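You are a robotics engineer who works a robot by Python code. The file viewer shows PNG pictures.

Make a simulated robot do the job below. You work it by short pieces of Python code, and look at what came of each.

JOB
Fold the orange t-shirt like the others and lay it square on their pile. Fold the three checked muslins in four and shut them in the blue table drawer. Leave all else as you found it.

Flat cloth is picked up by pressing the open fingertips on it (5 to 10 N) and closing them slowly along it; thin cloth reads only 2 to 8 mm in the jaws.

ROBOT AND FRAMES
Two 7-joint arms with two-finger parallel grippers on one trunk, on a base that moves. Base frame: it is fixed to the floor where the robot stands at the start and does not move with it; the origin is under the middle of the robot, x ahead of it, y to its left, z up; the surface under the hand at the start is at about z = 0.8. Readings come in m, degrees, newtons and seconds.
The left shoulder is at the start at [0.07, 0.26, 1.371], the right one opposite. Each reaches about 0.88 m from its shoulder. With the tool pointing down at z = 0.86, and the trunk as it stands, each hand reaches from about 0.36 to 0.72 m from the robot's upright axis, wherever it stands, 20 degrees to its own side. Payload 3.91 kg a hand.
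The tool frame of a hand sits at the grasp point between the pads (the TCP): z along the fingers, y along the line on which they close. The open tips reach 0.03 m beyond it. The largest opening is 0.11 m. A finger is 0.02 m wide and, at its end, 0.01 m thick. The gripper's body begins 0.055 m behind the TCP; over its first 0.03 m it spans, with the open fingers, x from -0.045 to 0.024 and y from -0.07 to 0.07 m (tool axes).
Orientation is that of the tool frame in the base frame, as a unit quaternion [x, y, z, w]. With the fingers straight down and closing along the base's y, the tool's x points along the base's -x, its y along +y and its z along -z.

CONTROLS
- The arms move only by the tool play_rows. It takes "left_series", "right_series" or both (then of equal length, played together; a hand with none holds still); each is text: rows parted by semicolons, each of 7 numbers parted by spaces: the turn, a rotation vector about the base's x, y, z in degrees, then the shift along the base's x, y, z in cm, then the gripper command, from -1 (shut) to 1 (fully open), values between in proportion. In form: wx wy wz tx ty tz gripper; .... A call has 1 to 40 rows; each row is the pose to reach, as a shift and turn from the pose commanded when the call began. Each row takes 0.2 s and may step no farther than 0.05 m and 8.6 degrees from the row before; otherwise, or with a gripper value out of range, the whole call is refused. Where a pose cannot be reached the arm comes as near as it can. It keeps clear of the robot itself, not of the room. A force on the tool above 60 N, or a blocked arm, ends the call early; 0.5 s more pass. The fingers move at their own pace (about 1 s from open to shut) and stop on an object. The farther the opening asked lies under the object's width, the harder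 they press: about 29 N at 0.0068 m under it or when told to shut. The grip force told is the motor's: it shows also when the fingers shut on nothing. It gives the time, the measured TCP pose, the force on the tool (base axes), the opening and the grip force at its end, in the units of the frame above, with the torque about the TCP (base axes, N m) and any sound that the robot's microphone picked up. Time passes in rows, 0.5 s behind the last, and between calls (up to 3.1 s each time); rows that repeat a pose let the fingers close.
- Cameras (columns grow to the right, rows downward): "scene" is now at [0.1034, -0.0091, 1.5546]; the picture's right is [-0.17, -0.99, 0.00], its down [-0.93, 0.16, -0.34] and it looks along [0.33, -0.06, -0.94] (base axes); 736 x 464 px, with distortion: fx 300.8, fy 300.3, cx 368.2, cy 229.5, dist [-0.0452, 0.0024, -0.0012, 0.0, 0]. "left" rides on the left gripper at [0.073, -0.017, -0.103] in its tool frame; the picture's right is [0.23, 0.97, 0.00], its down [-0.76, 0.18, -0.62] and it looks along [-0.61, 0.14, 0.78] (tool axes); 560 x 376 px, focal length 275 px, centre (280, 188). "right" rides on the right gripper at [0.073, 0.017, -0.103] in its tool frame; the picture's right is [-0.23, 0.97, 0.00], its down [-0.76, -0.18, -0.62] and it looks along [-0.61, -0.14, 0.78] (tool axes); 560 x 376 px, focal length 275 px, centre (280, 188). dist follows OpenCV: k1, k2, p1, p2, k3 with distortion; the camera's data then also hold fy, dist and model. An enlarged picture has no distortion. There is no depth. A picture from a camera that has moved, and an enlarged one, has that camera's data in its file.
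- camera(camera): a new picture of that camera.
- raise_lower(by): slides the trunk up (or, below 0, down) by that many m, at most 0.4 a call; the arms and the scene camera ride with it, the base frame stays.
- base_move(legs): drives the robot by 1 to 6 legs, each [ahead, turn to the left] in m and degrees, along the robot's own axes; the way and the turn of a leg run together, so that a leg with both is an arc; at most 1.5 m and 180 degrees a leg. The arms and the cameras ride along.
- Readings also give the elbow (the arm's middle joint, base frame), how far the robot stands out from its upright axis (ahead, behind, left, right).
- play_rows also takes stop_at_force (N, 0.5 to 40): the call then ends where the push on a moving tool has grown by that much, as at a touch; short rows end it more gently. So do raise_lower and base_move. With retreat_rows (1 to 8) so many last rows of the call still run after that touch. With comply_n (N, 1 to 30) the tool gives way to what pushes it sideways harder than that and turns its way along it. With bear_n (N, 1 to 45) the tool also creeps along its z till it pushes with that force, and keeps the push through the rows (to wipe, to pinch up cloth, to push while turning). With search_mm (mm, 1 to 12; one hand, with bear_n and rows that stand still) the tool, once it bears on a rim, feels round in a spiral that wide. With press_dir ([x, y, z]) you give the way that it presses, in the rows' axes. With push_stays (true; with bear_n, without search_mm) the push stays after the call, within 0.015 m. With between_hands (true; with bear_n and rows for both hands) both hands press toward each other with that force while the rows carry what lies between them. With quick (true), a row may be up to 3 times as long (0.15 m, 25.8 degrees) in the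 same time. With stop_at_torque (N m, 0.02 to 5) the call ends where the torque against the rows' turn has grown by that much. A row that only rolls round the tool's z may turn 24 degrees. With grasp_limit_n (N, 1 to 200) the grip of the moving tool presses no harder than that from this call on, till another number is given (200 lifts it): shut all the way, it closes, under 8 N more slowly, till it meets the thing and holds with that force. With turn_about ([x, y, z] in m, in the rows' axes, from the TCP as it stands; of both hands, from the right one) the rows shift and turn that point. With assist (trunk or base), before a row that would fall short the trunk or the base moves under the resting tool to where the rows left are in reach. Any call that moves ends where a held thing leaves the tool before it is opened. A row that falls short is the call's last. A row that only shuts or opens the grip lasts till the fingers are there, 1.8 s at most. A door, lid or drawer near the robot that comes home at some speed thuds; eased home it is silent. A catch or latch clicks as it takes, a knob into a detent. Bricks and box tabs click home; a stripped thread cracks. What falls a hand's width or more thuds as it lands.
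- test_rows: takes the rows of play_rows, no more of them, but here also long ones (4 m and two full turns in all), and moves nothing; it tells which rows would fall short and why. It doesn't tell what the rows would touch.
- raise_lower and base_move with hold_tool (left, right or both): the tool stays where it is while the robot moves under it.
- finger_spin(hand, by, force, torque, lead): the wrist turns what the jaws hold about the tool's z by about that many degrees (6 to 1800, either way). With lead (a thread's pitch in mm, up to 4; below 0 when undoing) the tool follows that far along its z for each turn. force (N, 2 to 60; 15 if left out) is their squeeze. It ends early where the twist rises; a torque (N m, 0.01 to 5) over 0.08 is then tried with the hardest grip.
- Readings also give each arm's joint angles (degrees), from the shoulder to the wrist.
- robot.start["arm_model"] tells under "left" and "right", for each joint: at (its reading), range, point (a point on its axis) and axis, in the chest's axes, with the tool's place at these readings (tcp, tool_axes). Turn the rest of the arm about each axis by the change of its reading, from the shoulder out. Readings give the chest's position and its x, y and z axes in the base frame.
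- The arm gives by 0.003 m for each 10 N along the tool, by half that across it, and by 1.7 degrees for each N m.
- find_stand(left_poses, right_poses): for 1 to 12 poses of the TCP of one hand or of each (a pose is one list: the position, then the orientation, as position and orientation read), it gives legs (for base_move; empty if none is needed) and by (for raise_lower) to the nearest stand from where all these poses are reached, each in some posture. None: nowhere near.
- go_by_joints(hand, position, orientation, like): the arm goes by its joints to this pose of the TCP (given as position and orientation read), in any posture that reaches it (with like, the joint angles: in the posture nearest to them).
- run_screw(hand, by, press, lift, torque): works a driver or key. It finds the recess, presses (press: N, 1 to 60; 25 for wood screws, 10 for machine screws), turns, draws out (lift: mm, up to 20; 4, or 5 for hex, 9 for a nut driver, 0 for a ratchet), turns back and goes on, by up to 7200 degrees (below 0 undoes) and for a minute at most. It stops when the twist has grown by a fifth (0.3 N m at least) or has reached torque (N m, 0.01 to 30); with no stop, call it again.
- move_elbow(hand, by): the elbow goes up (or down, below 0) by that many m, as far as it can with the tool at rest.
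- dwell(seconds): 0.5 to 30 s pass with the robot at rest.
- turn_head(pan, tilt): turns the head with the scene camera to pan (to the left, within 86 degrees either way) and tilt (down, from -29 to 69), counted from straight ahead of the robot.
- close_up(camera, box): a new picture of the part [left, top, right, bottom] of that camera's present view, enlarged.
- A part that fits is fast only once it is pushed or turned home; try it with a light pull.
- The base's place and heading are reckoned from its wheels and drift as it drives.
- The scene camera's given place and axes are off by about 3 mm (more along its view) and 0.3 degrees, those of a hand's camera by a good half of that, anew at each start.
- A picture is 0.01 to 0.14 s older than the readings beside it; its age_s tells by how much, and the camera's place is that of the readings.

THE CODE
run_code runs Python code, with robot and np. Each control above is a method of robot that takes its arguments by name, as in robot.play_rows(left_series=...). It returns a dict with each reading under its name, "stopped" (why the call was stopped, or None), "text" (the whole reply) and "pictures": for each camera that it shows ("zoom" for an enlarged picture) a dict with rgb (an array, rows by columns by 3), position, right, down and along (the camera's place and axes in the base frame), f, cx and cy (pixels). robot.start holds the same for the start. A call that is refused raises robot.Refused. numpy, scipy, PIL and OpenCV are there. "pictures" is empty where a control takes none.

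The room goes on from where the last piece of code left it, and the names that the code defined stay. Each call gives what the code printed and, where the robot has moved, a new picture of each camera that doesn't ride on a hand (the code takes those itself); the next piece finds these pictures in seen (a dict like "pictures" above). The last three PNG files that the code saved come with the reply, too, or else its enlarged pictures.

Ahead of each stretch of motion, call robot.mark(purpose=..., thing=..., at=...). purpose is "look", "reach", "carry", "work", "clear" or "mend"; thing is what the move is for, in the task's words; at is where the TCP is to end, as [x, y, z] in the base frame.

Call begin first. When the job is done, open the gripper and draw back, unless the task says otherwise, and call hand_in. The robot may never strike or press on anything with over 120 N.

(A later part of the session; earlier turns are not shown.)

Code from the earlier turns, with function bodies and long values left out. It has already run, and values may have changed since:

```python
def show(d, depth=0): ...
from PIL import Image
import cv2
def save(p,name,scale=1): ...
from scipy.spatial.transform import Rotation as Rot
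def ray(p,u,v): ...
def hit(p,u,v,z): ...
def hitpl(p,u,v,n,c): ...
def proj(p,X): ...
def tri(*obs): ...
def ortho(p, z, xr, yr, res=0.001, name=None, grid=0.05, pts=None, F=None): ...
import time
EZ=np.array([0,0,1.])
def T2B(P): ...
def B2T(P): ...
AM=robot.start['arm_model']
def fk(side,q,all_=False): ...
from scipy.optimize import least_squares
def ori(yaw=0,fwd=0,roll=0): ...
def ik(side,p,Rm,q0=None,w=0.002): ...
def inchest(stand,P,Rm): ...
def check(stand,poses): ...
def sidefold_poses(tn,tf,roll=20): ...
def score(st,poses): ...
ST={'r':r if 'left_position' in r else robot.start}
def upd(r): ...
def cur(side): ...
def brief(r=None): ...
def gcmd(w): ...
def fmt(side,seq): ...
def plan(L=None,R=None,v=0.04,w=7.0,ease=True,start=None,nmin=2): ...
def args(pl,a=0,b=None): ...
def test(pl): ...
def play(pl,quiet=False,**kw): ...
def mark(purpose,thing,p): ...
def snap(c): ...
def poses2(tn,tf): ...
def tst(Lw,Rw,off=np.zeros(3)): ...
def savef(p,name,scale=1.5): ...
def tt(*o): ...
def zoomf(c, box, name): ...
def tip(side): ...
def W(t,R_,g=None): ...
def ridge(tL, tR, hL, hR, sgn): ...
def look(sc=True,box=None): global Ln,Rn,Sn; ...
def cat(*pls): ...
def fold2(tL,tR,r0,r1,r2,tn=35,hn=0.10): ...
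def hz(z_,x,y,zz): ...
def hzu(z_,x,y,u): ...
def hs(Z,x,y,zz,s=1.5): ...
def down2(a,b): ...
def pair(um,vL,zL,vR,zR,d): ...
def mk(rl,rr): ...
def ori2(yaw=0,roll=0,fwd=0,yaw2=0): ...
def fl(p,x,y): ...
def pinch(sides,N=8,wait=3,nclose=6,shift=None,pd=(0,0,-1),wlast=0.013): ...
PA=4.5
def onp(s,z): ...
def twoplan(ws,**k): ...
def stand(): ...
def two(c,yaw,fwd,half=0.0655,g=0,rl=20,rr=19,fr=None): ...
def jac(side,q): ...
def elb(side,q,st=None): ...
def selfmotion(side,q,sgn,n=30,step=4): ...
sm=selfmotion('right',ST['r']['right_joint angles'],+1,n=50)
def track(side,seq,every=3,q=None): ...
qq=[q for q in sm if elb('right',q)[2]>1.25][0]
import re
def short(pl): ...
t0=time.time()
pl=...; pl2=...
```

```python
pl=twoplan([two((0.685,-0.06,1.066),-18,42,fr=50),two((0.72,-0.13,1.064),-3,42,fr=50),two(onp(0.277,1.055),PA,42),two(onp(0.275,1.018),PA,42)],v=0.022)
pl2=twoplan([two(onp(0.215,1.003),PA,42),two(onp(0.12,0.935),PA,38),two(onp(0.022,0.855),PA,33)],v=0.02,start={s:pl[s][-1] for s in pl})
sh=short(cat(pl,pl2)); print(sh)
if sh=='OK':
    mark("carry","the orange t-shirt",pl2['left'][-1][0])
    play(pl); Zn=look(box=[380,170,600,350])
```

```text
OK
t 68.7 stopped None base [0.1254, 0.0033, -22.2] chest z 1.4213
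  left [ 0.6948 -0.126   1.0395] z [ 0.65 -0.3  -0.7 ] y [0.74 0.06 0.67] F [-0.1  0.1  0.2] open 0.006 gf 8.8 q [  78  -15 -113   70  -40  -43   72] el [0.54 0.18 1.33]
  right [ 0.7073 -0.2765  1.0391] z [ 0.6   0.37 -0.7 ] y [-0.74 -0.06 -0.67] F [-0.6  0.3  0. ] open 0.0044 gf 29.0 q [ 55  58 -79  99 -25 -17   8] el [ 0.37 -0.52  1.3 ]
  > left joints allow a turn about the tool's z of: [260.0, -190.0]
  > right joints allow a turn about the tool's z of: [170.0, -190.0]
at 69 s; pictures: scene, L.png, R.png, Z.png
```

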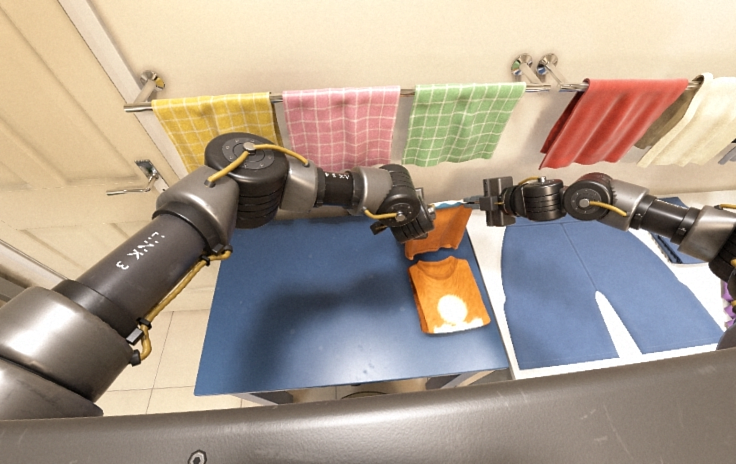

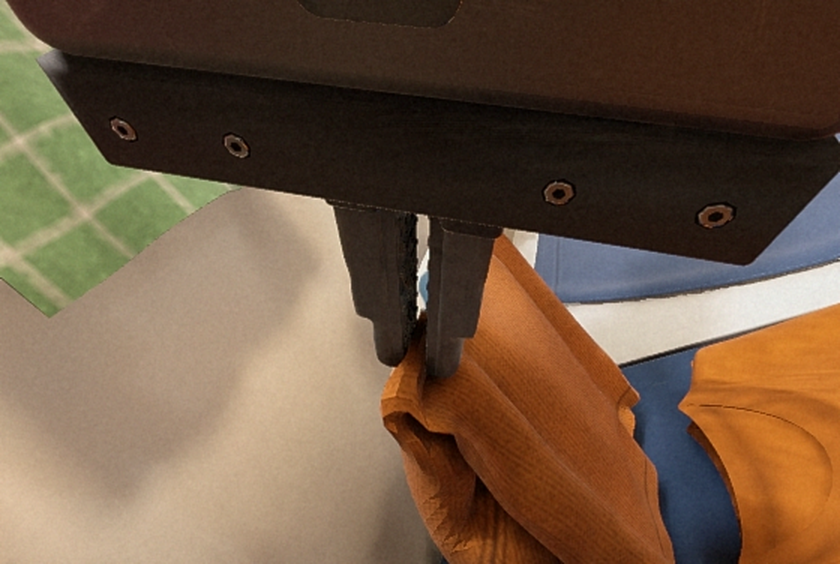

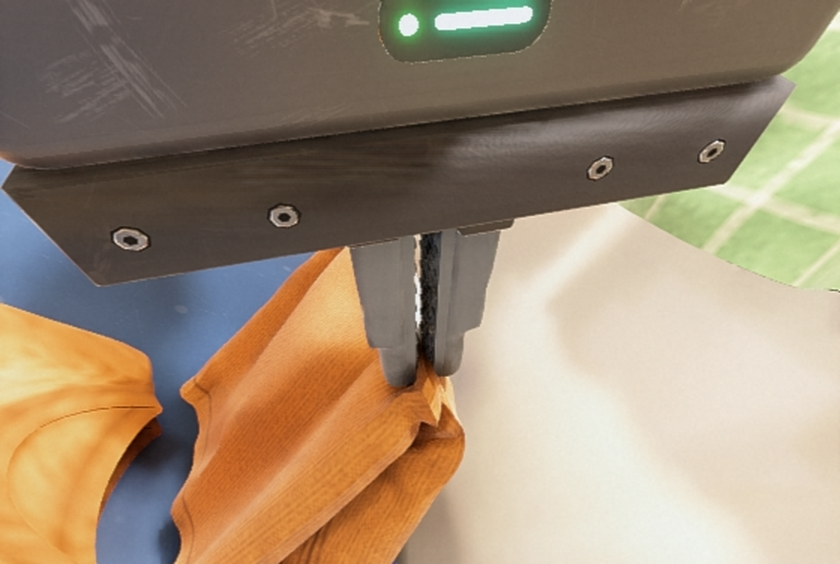

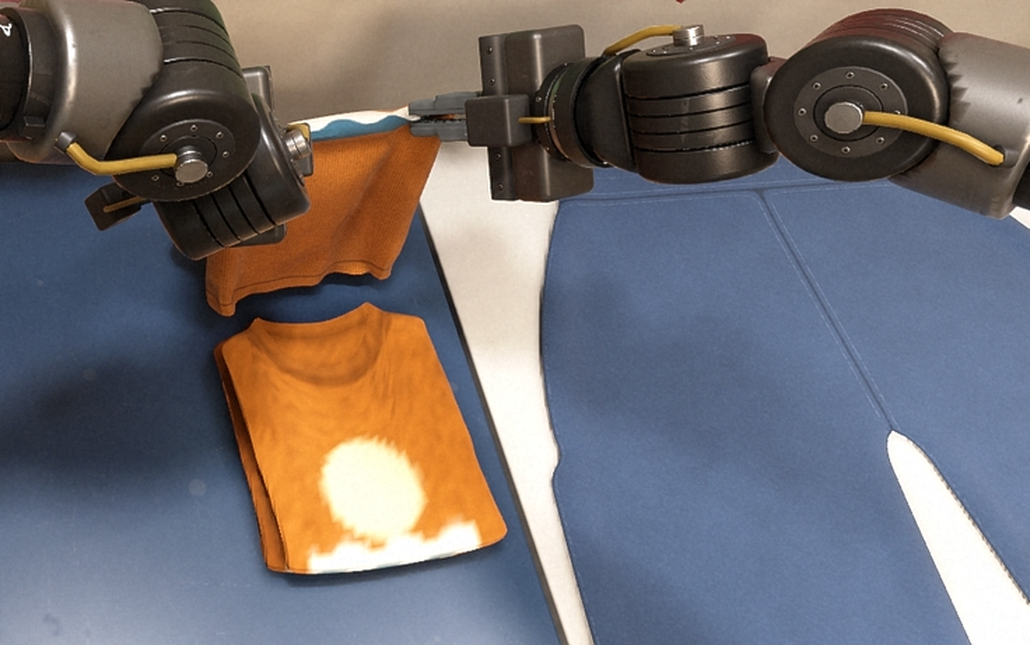

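```python
print('hem R',tt(fl(Ln,640,396),(Zn,386/1.4,278/1.4)),'hem L',tt(fl(Rn,179,392),(Zn,226/1.4,316/1.4)))
print('collar R',tt(fl(Ln,678,406),(Zn,367/1.4,303/1.4)),'collar L',tt(fl(Rn,162,409),(Zn,258/1.4,318/1.4)))
print('sh R',tt(fl(Ln,698,351),(Zn,423/1.4,321/1.4)),'sh L',tt(fl(Rn,145,355),(Zn,222/1.4,345/1.4)))
ortho(Zn,0.833,(0.40,0.72),(-0.36,-0.06),res=0.0005,name='o0.png',F=T2B,grid=0.02,pts=[onp(0,0),onp(0.2,0)]);
PILE0=Zn
```

```text
hem R (array([ 0.696 , -0.2784,  0.825 ]), array([0.0007, 0.0007])) hem L (array([ 0.6746, -0.1304,  0.8208]), array([0.0001, 0.0001]))
collar R (array([ 0.6702, -0.2534,  0.8321]), array([0.001, 0.001])) collar L (array([ 0.668 , -0.1561,  0.827 ]), array([0.0014, 0.0014]))
sh R (array([ 0.6469, -0.2959,  0.8344]), array([0.001, 0.001])) sh L (array([ 0.6418, -0.1196,  0.8317]), array([0.0006, 0.0006]))
at 69 s; pictures: o0.png
```

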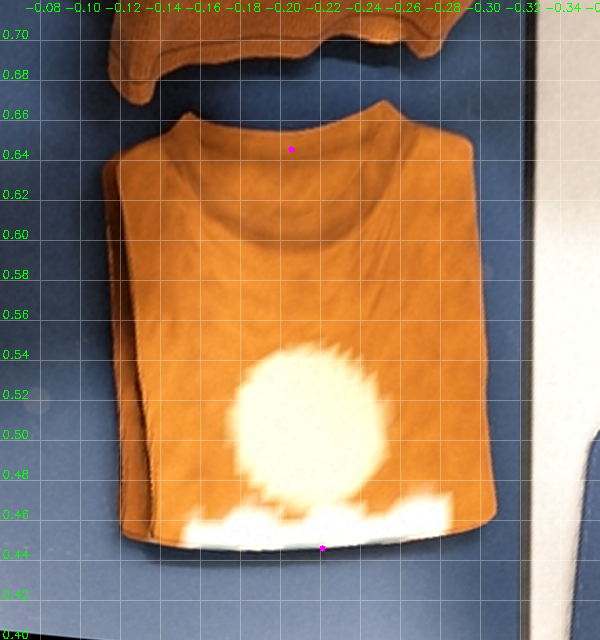

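```python
PF=np.array([0.446,-0.2215,0])
pl2=twoplan([two(onp(0.235,1.007),PA,42),two(onp(0.185,0.988),PA,41),two(onp(0.11,0.93),PA,39),two(onp(0.022,0.853),PA,38)],v=0.018)
sh=short(pl2); print(sh)
if sh!='OK':
    pl2=twoplan([two(onp(0.235,1.007),PA,42),two(onp(0.185,0.988),PA,41),two(onp(0.11,0.93),PA,37),two(onp(0.022,0.853),PA,33)],v=0.018)
    sh=short(pl2); print(sh)
if sh=='OK':
    mark("carry","the orange t-shirt",pl2['left'][-1][0])
    play(pl2); Zn=look(box=[370,210,570,370])
```

```text
left 19..19 the arm would meet the robot's body; short by 0.006 m and 0.0 degrees
OK
t 75.5 stopped None base [0.1254, 0.0033, -22.2] chest z 1.4207
  left [ 0.4477 -0.1446  0.877 ] z [ 0.54 -0.3  -0.79] y [0.83 0.07 0.55] F [ 1.5 -0.2  2.5] open 0.0068 gf 9.8 q [  33  -11 -108   76    9  -71   13] el [0.39 0.21 1.11]
  right [ 0.4593 -0.2957  0.8781] z [ 0.5   0.36 -0.79] y [-0.83 -0.07 -0.55] F [1.9 0.3 5.2] open 0.0047 gf 28.7 q [ 25  66 -93 108  10 -20 -11] el [ 0.26 -0.55  1.26]
  > left joints allow a turn about the tool's z of: [70.0, 0.0]
  > right joints allow a turn about the tool's z of: [190.0, -160.0]
at 76 s; pictures: scene, L.png, R.png, Z.png
```

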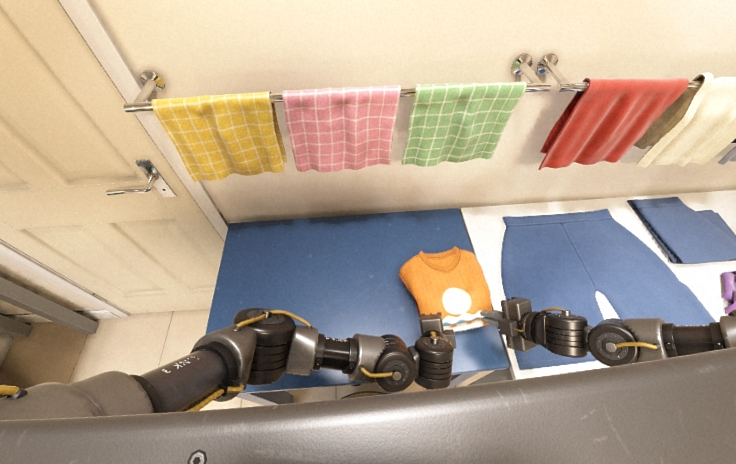

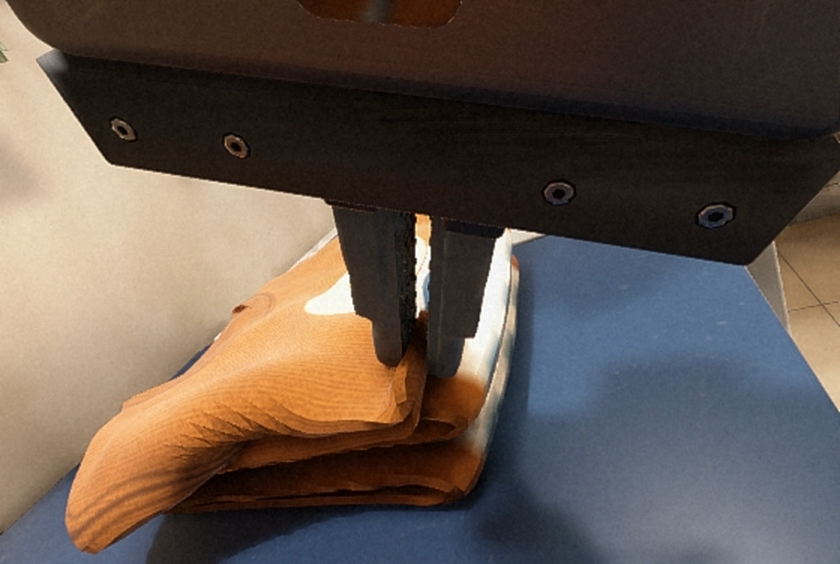

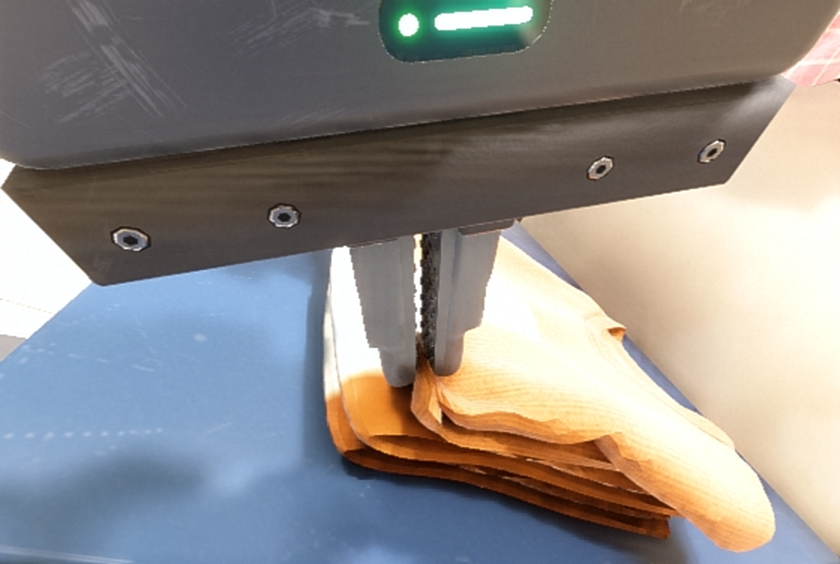

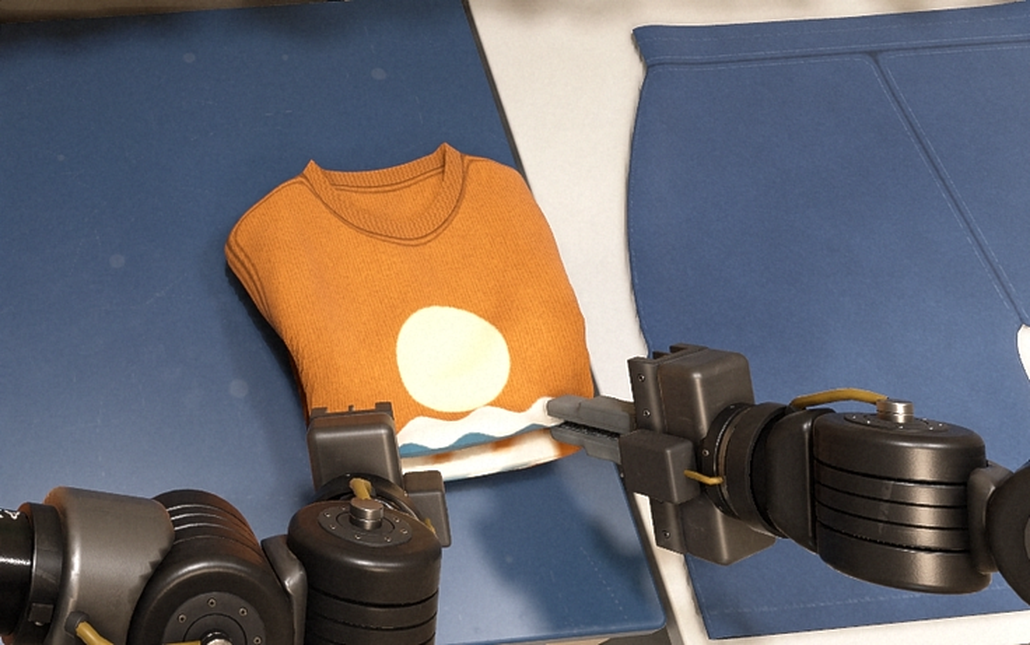

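```python
def overlay(p,z,xr,yr,res,name,poly=None,grid=0.02):
    ortho(p,z,xr,yr,res=res,name=name,F=T2B,grid=grid)
    if poly is not None:
        im=np.array(Image.open(name))
        P=np.array([[(yr[1]-q[1])/res,(xr[1]-q[0])/res] for q in poly]).round().astype(np.int32)
        cv2.polylines(im,[P],True,(255,0,255),1); Image.fromarray(im).save(name)
PILE=[(0.45,-0.135),(0.446,-0.22),(0.462,-0.308),(0.648,-0.296),(0.655,-0.266),(0.67,-0.252),(0.654,-0.205),(0.664,-0.155),(0.64,-0.12)]
overlay(Zn,0.85,(0.40,0.72),(-0.38,-0.02),0.0004,'o0.png',PILE)
print('L shoulder',tt(fl(Ln,85,551),(Zn,226/1.4,247/1.4)))
print('collar R',tt(fl(Ln,238,309),(Zn,446/1.4,144/1.4)),'collar L',tt(fl(Rn,625,329),(Zn,311/1.4,161/1.4)))
zl=zoomf('left',[40,330,520,564],'zl.png'); zr=zoomf('right',[380,330,800,564],'zr.png')
```

```text
L shoulder (array([ 0.6264, -0.0867,  0.8352]), array([0.0005, 0.0005]))
collar R (array([ 0.6855, -0.2664,  0.8548]), array([0.0026, 0.0026])) collar L (array([ 0.6839, -0.1596,  0.8537]), array([0.0012, 0.0012]))
at 76 s; pictures: o0.png, zl.png, zr.png
```

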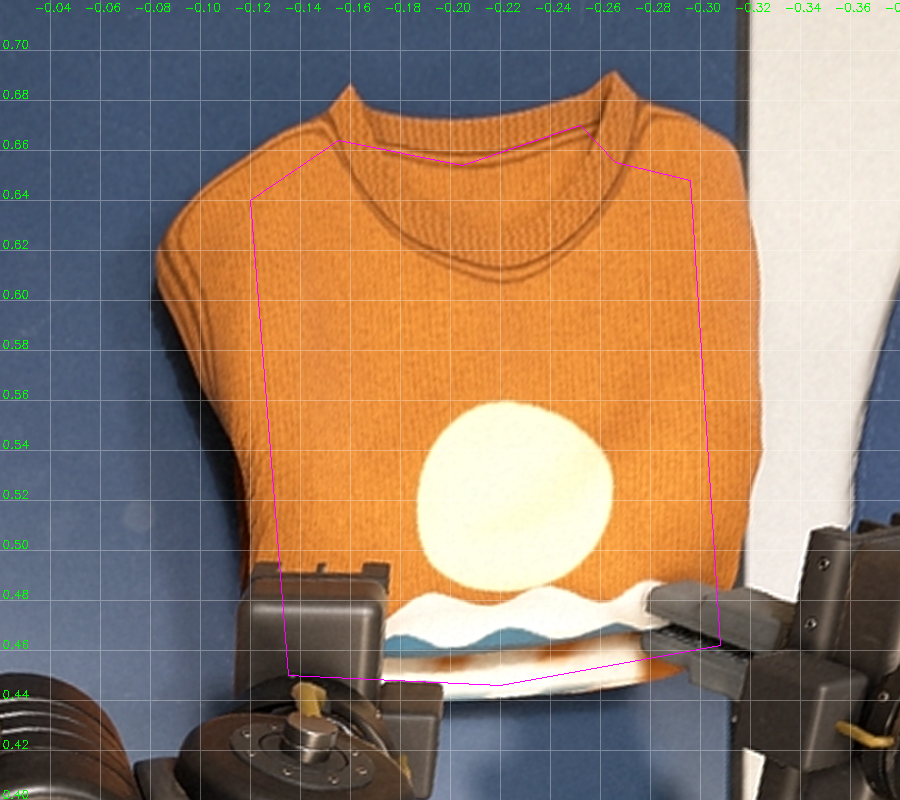

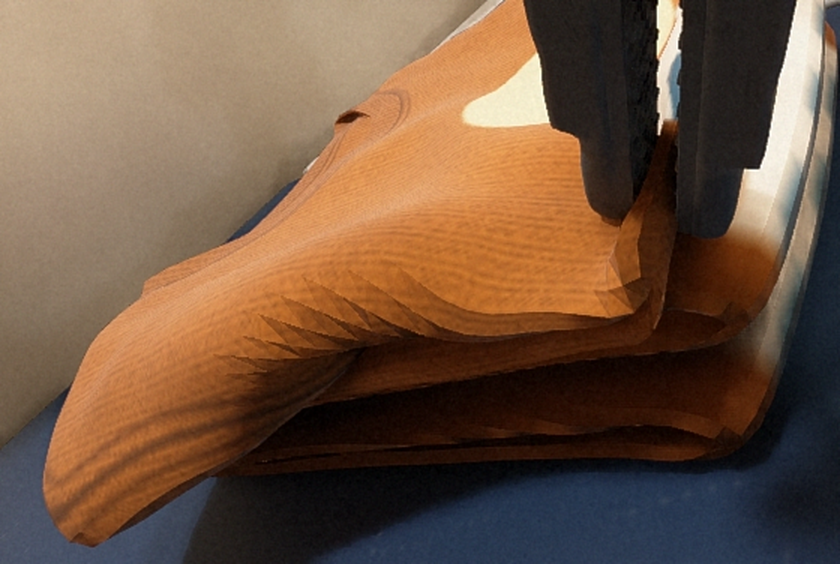

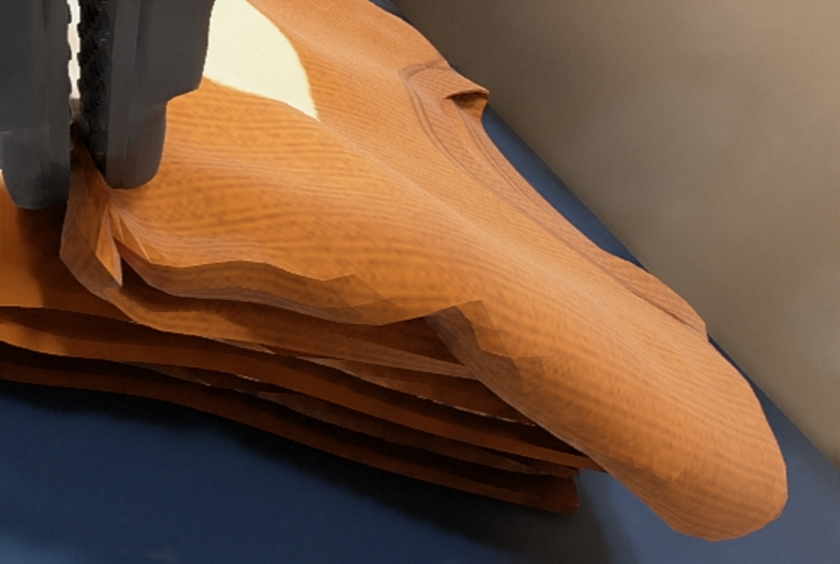

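```python
def frame(z,xh):
    z=np.array(z,float); z/=np.linalg.norm(z); x=np.array(xh,float); x-=z*(x@z); x/=np.linalg.norm(x)
    return np.stack([x,np.cross(z,x),z],1)
for pnt,(a,b) in {'loop low':((85,551),(226,247)),'loop left':((66,520),(232,236))}.items():
    print(pnt,tt(fl(Ln,*a),(Zn,b[0]/1.4,b[1]/1.4)))
print('hem edge',[hz(zl,x,y,0.84) for x,y in ((350,375),(500,340),(650,345))])
plA=twoplan([two(onp(0.011,0.857),PA,31)],v=0.01,ease=False)
print(short(plA))
pL,RL,_=plA['left'][-1]
def sc(dn,yaw,cam=-1):
    z=[np.cos(np.radians(dn))*np.sin(np.radians(yaw)),-np.cos(np.radians(dn))*np.cos(np.radians(yaw)),-np.sin(np.radians(dn))]
    return frame(z,[cam*np.cos(np.radians(yaw)),cam*np.sin(np.radians(yaw)),0])
for cam in (-1,1):
    Rs=sc(30,12,cam)
    Rmid=Rot.from_rotvec(0.4*Rot.from_matrix(Rs@RL.T).as_rotvec()).as_matrix()@RL
    print('angle',np.degrees(Rot.from_matrix(Rs@RL.T).magnitude()))
    p1=plan(L=[(pL,RL,0.02)],start={'left':(pL,RL,0)},ease=False)
    p2=plan(L=[(pL+[-0.004,0.012,0.02],RL,0.025),W((0.50,-0.07,0.90),Rmid,0.04),W((0.585,-0.045,0.865),Rs,0.045),W((0.60,-0.11,0.84),Rs,0.045),W((0.61,-0.17,0.865),Rs,0.0)],start={'left':p1['left'][-1]})
    full=cat({'left':plA['left']},p1,p2); print(cam,len(full['left']),short(full)); track('left',full['left'],every=4)
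```

```text
loop low (array([ 0.6264, -0.0867,  0.8352]), array([0.0005, 0.0005]))
loop left (array([ 0.627 , -0.0905,  0.8509]), array([0.0011, 0.0011]))
hem edge [array([ 0.552, -0.126,  0.84 ]), array([ 0.505, -0.131,  0.84 ]), array([ 0.463, -0.125,  0.84 ])]
OK
angle 121.60663227241795
-1 30 OK
left 1 [ 0.442 -0.145  0.879] [  33  -10 -107   78    9  -71   13] 0.0 [0.38 0.21 1.11]
left 5 [ 0.434 -0.14   0.894] [  33   -9 -105   83    8  -74   12] 0.0 [0.38 0.22 1.11]
left 9 [ 0.451 -0.091  0.919] [ 26   2 -88  96   2 -74  12] 0.0 [0.36 0.29 1.08]
left 13 [ 0.489 -0.057  0.925] [  3  -5 -39  97 -30 -69  17] 0.0 [0.24 0.26 1.05]
left 17 [ 0.519 -0.039  0.92 ] [  0 -19  -4  89 -60 -66  33] 0.0 [0.22 0.18 1.06]
left 21 [ 0.549 -0.025  0.905] [  6 -23  16  75 -71 -58  51] 0.0 [0.26 0.17 1.07]
left 25 [ 0.578 -0.02   0.881] [ 12 -21  23  61 -67 -51  53] 0.0 [0.29 0.18 1.08]
left 29 [ 0.603 -0.133  0.872] [ 21 -23   5  39 -43 -34  45] 0.0 [0.35 0.16 1.11]
left 30 [ 0.605 -0.145  0.88 ] [ 22 -23   1  39 -42 -32  49] 0.0 [0.35 0.16 1.11]
angle 74.0264342826534
1 23 OK
left 1 [ 0.442 -0.145  0.879] [  33  -10 -107   78    9  -71   13] 0.0 [0.38 0.21 1.11]
left 5 [ 0.434 -0.14   0.893] [  33   -9 -105   82    8  -74   12] 0.0 [0.38 0.22 1.11]
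left 9 [ 0.465 -0.072  0.918] [  46    3 -117   98   12  -66    8] 0.0 [0.46 0.3  1.15]
left 13 [ 0.517 -0.037  0.914] [  57    9 -131   95   22  -37   -8] 0.0 [0.5  0.34 1.2 ]
left 17 [ 0.569 -0.02   0.888] [  60    8 -138   76   26   -5  -17] 0.0 [0.51 0.34 1.21]
left 21 [ 0.599 -0.111  0.86 ] [  53   -6 -134   48   20    6  -11] 0.0 [0.48 0.24 1.18]
left 23 [ 0.605 -0.145  0.88 ] [  55  -10 -133   47   17    5   -9] 0.0 [0.48 0.22 1.19]
at 76 s; pictures: scene
```

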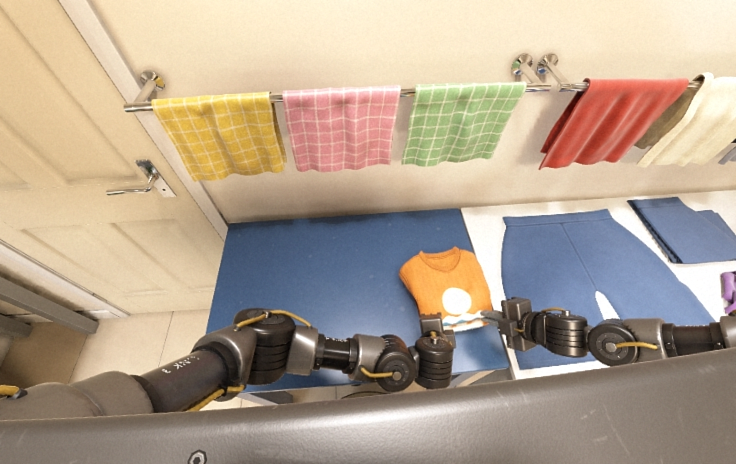

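```python
mark("carry","the orange t-shirt",plA['left'][-1][0])
play(plA)
pL,RL=cur('left'); Rs=sc(30,12,1)
Rmid=Rot.from_rotvec(0.4*Rot.from_matrix(Rs@RL.T).as_rotvec()).as_matrix()@RL
p1=plan(L=[(pL,RL,0.02)],ease=False)
p2=plan(L=[(pL+[-0.006,0.012,0.018],RL,0.025),W((0.49,-0.07,0.89),Rmid,0.035),W((0.578,-0.04,0.866),Rs,0.042)],start={'left':p1['left'][-1]})
pl=cat(p1,p2); sh=short(pl); print(sh)
if sh=='OK':
    mark("mend","the orange t-shirt's left shoulder",pl['left'][-1][0])
    play(pl); Zn=look(box=[350,210,550,370])
```

```text
t 76.6 stopped None base [0.1254, 0.0033, -22.2] chest z 1.4206
  left [ 0.4358 -0.1469  0.8806] z [ 0.5  -0.3  -0.81] y [0.86 0.06 0.51] F [0.9 0.4 0.8] open 0.0062 gf 9.0 q [  32  -10 -105   78    7  -71   12] el [0.38 0.21 1.1 ]
  right [ 0.4479 -0.2966  0.8809] z [ 0.45  0.36 -0.81] y [-0.86 -0.07 -0.51] F [0.7 0.3 2.3] open 0.0044 gf 29.2 q [ 25  68 -93 110   6 -21  -8] el [ 0.26 -0.55  1.26]
  > left joints allow a turn about the tool's z of: [70.0, 0.0]
  > right joints allow a turn about the tool's z of: [180.0, -170.0]
OK
t 85.3 stopped None base [0.1254, 0.0033, -22.2] chest z 1.4209
  left [ 0.5728 -0.0142  0.8808] z [ 0.18 -0.85 -0.5 ] y [ 0.1  -0.48  0.87] F [0.3 1.  0.1] open 0.0411 gf 0.0 q [  54   13 -124   74   16    2  -28] el [0.49 0.37 1.19]
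  right [ 0.4478 -0.2969  0.8808] z [ 0.45  0.36 -0.81] y [-0.86 -0.07 -0.51] F [ 0.7 -0.2  2.4] open 0.0044 gf 29.6 q [ 25  68 -93 110   6 -21  -9] el [ 0.26 -0.55  1.26]
  > left joints allow a turn about the tool's z of: [160.0, -280.0]
at 85 s; pictures: scene, L.png, R.png, Z.png
```

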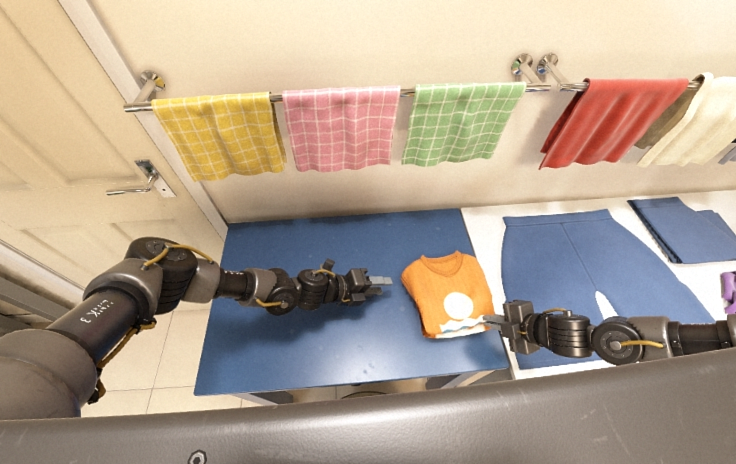

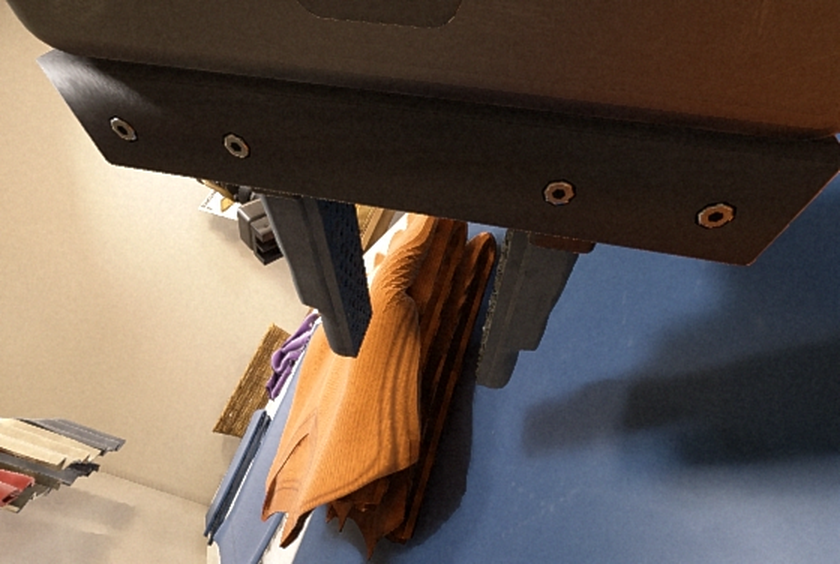

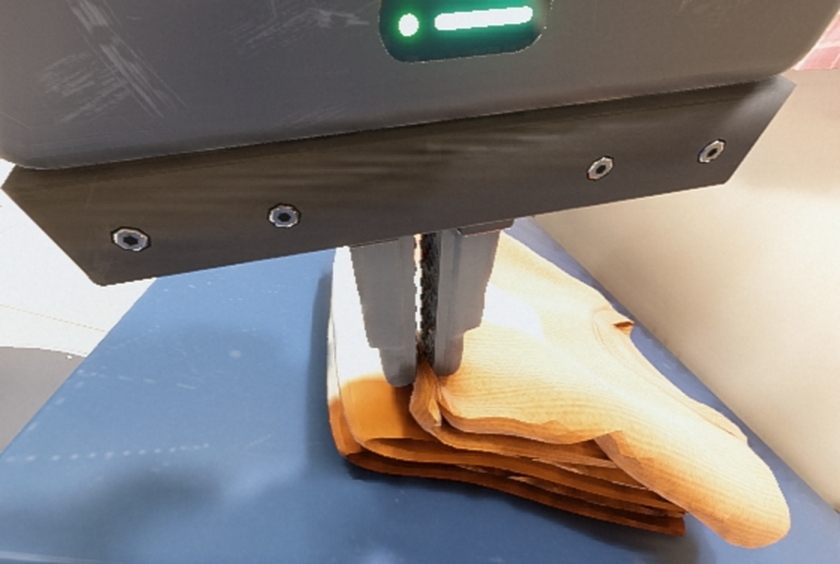

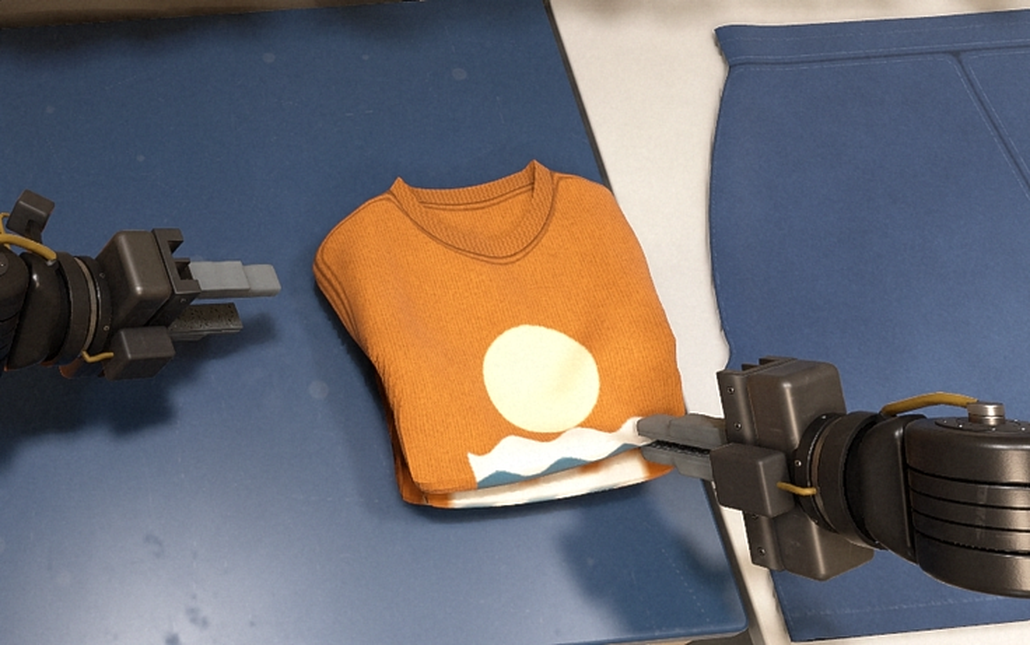

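```python
def upright(p,target,name,fov=50,size=(900,640),marks=None):
    """re-render picture p as a level camera looking at target (table frame)"""
    o=np.array(p['position']); a=T2B(target)-o; a/=np.linalg.norm(a)
    r_=np.cross(a,EZ); r_/=np.linalg.norm(r_); d=np.cross(a,r_)
    f=size[0]/2/np.tan(np.radians(fov/2)); U,V=np.meshgrid(np.arange(size[0]),np.arange(size[1]))
    D=a+((U-size[0]/2)/f)[...,None]*r_+((V-size[1]/2)/f)[...,None]*d
    uv=proj(p,o+D).astype(np.float32)
    im=cv2.remap(np.ascontiguousarray(p['rgb']).astype(np.uint8),uv[...,0],uv[...,1],cv2.INTER_CUBIC)
    q=dict(position=o,right=r_,down=d,along=a,f=f,cx=size[0]/2,cy=size[1]/2,rgb=im.copy())
    for m in (marks or []):
        x,y=proj(q,T2B(m)); cv2.circle(im,(int(x),int(y)),4,(255,0,255),-1)
    Image.fromarray(im).save(name); return q
def zoomat(c,target,half,name,fov=None,marks=None,p=None):
    p=p or snap(c); x,y=proj(p,T2B(target)); H,Wd=p['rgb'].shape[:2]
    box=[int(max(0,x-half*1.5)),int(max(0,y-half)),int(min(Wd,x+half*1.5)),int(min(H,y+half))]
    z=robot.close_up(camera=c,box=box)['pictures']['zoom']
    return upright(z,target,name,fov=fov or 2*np.degrees(np.arctan(half*1.2/p['f'])),marks=marks)
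U1=zoomat('left',(0.60,-0.13,0.845),115,'zl.png')
print('loop corner',tt(fl(Ln,417,462),(Zn,313/1.4,268/1.4)))
print('collar L',tt(fl(Ln,262,520),(Zn,399/1.4,177/1.4)),'collar R',tt(fl(Ln,281,548),(Zn,535/1.4,160/1.4)))
overlay(Zn,0.858,(0.40,0.72),(-0.38,-0.02),0.0004,'o0.png',PILE)
```

```text
loop corner (array([ 0.6101, -0.0887,  0.8312]), array([0.0014, 0.0014]))
collar L (array([ 0.6582, -0.1565,  0.8725]), array([0.0001, 0.0001])) collar R (array([ 0.688 , -0.277 ,  0.8289]), array([0.0006, 0.0006]))
at 85 s; pictures: zl.png, o0.png
```

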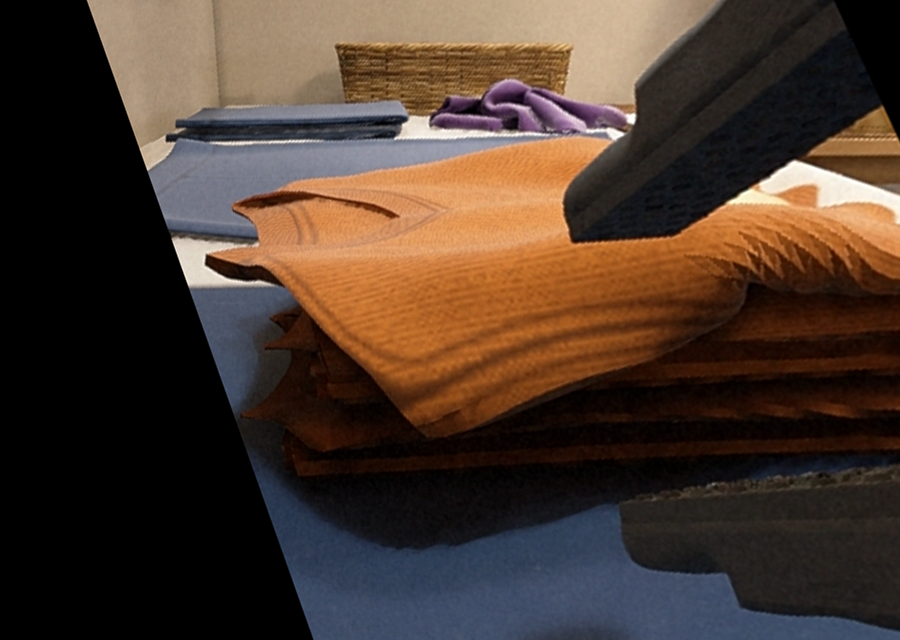

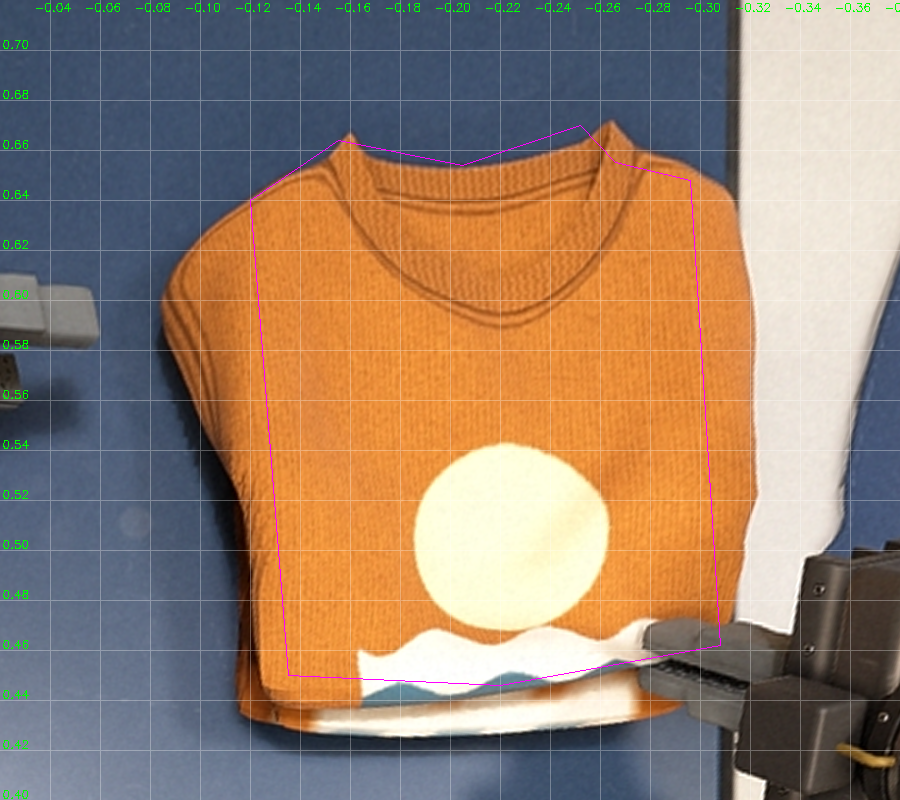

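```python
pl=plan(L=[W((0.583,-0.078,0.845),sc(30,12,1),0.042),W((0.589,-0.112,0.847),sc(30,12,1),0.042),W((0.591,-0.122,0.876),sc(22,12,1),0.04),W((0.591,-0.122,0.870),sc(20,12,1),0.012),W((0.591,-0.122,0.870),sc(20,12,1),0.0)],v=0.014)
pl['left']+= [pl['left'][-1]]
p2=plan(L=[W((0.594,-0.16,0.871),sc(20,3,1),0.0),W((0.588,-0.197,0.871),sc(20,-6,1),0.0)],v=0.012,start={'left':pl['left'][-1]})
sh=short(cat(pl,p2)); print(sh)
if sh=='OK':
    mark("mend","the orange t-shirt's left shoulder",pl['left'][-1][0])
    play(pl); Zn=look(box=[350,210,550,370]); U1=zoomat('left',(0.60,-0.14,0.855),115,'L.png')
```

```text
left 20.. 21 the arm is stretched; short by 0.011 m and 3.0 degrees
at 85 s; pictures: scene
```

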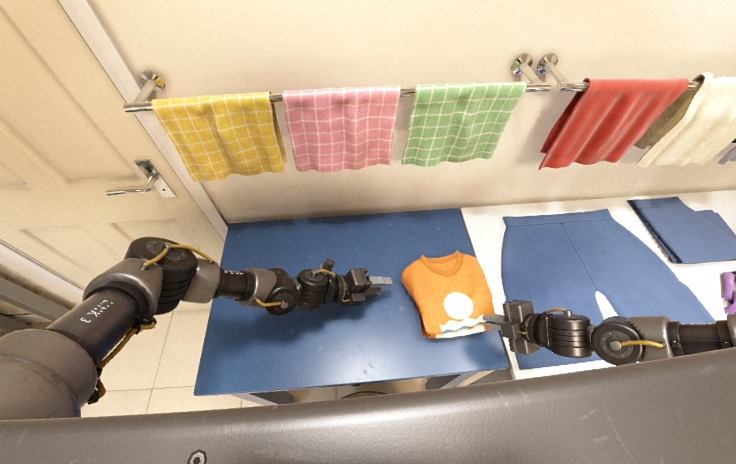

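```python
p2=plan(L=[W((0.593,-0.16,0.871),sc(21,7,1),0.0),W((0.587,-0.197,0.871),sc(23,3,1),0.0)],v=0.012,start={'left':pl['left'][-1]})
sh=short(cat(pl,p2)); print(sh)
if sh=='OK':
    mark("mend","the orange t-shirt's left shoulder",pl['left'][-1][0])
    play(pl); Zn=look(box=[350,210,550,370]); U1=zoomat('left',(0.60,-0.14,0.855),115,'L.png')
```

```text
OK
t 88.8 stopped None base [0.1254, 0.0033, -22.2] chest z 1.4211
  left [ 0.5852 -0.0945  0.8808] z [ 0.2  -0.92 -0.34] y [ 0.07 -0.34  0.94] F [-0.   1.2  0.4] open 0.0042 gf 29.4 q [  47    2 -118   55   20   12  -28] el [0.46 0.29 1.15]
  right [ 0.4478 -0.2969  0.8809] z [ 0.45  0.36 -0.81] y [-0.86 -0.07 -0.51] F [ 0.9 -0.1  2.2] open 0.0044 gf 29.5 q [ 25  68 -93 110   6 -21  -9] el [ 0.26 -0.55  1.26]
  > left joints allow a turn about the tool's z of: [160.0, -270.0]
at 89 s; pictures: scene, R.png, Z.png, L.png
```

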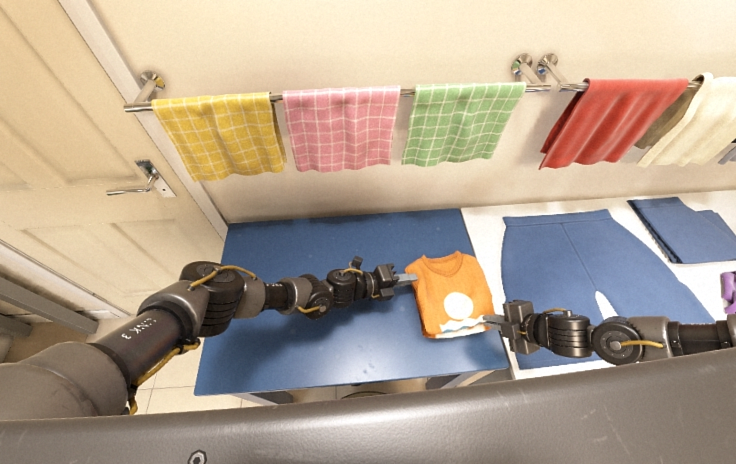

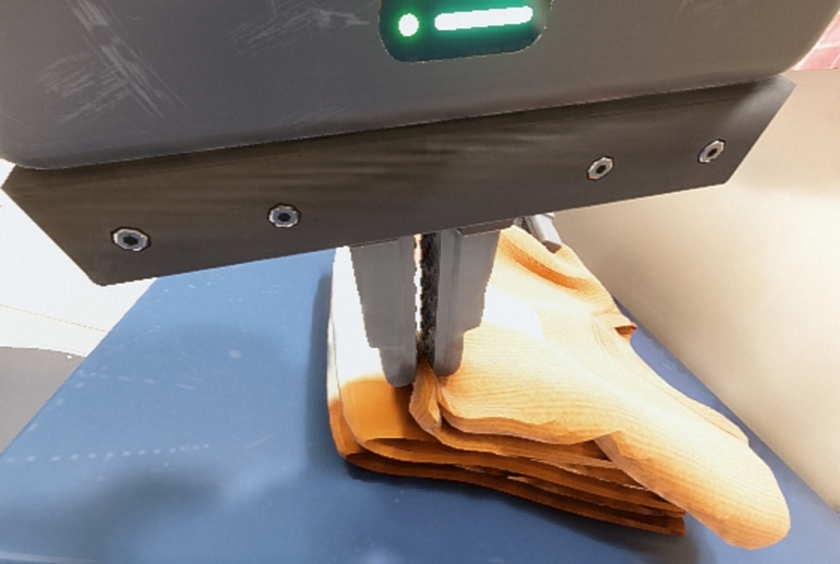

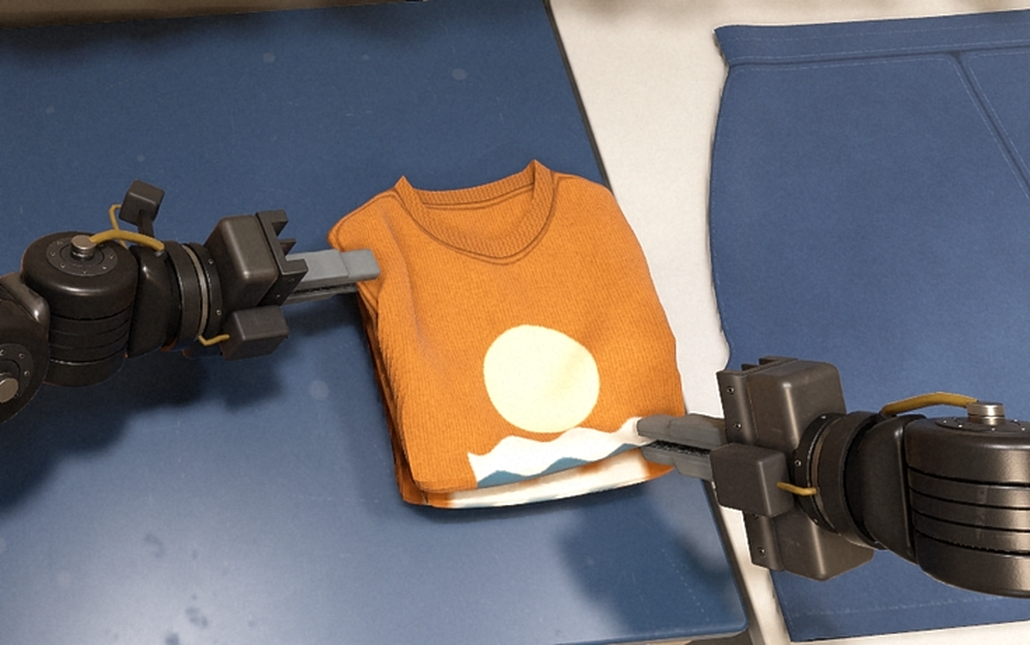

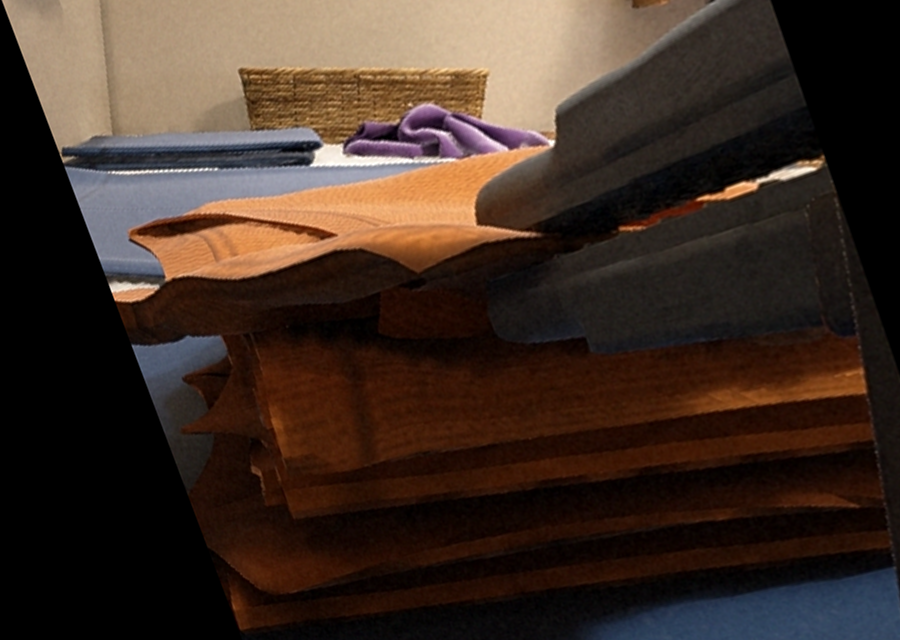

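```python
p2=plan(L=[W((0.593,-0.16,0.870),sc(21,7,1),0.0),W((0.587,-0.195,0.871),sc(23,3,1),0.0)],v=0.012)
sh=short(p2); print(sh)
if sh=='OK':
    mark("mend","the orange t-shirt's left shoulder",p2['left'][-1][0])
    play(p2); Zn=look(box=[350,210,550,370]); U1=zoomat('left',(0.60,-0.21,0.865),115,'L.png')
```

```text
OK
t 91.0 stopped None base [0.1254, 0.0033, -22.2] chest z 1.4211
  left [ 0.5853 -0.1675  0.8825] z [ 0.05 -0.92 -0.39] y [ 0.03 -0.39  0.92] F [0.5 1.7 1. ] open 0.0042 gf 29.2 q [  47  -12 -118   36   11   24  -26] el [0.45 0.2  1.16]
  right [ 0.4477 -0.2969  0.8809] z [ 0.45  0.36 -0.81] y [-0.86 -0.07 -0.51] F [ 0.7 -0.2  2.1] open 0.0044 gf 29.4 q [ 25  68 -93 110   6 -21  -8] el [ 0.26 -0.55  1.26]
  > left joints allow a turn about the tool's z of: [170.0, -150.0]
at 91 s; pictures: scene, R.png, Z.png, L.png
```

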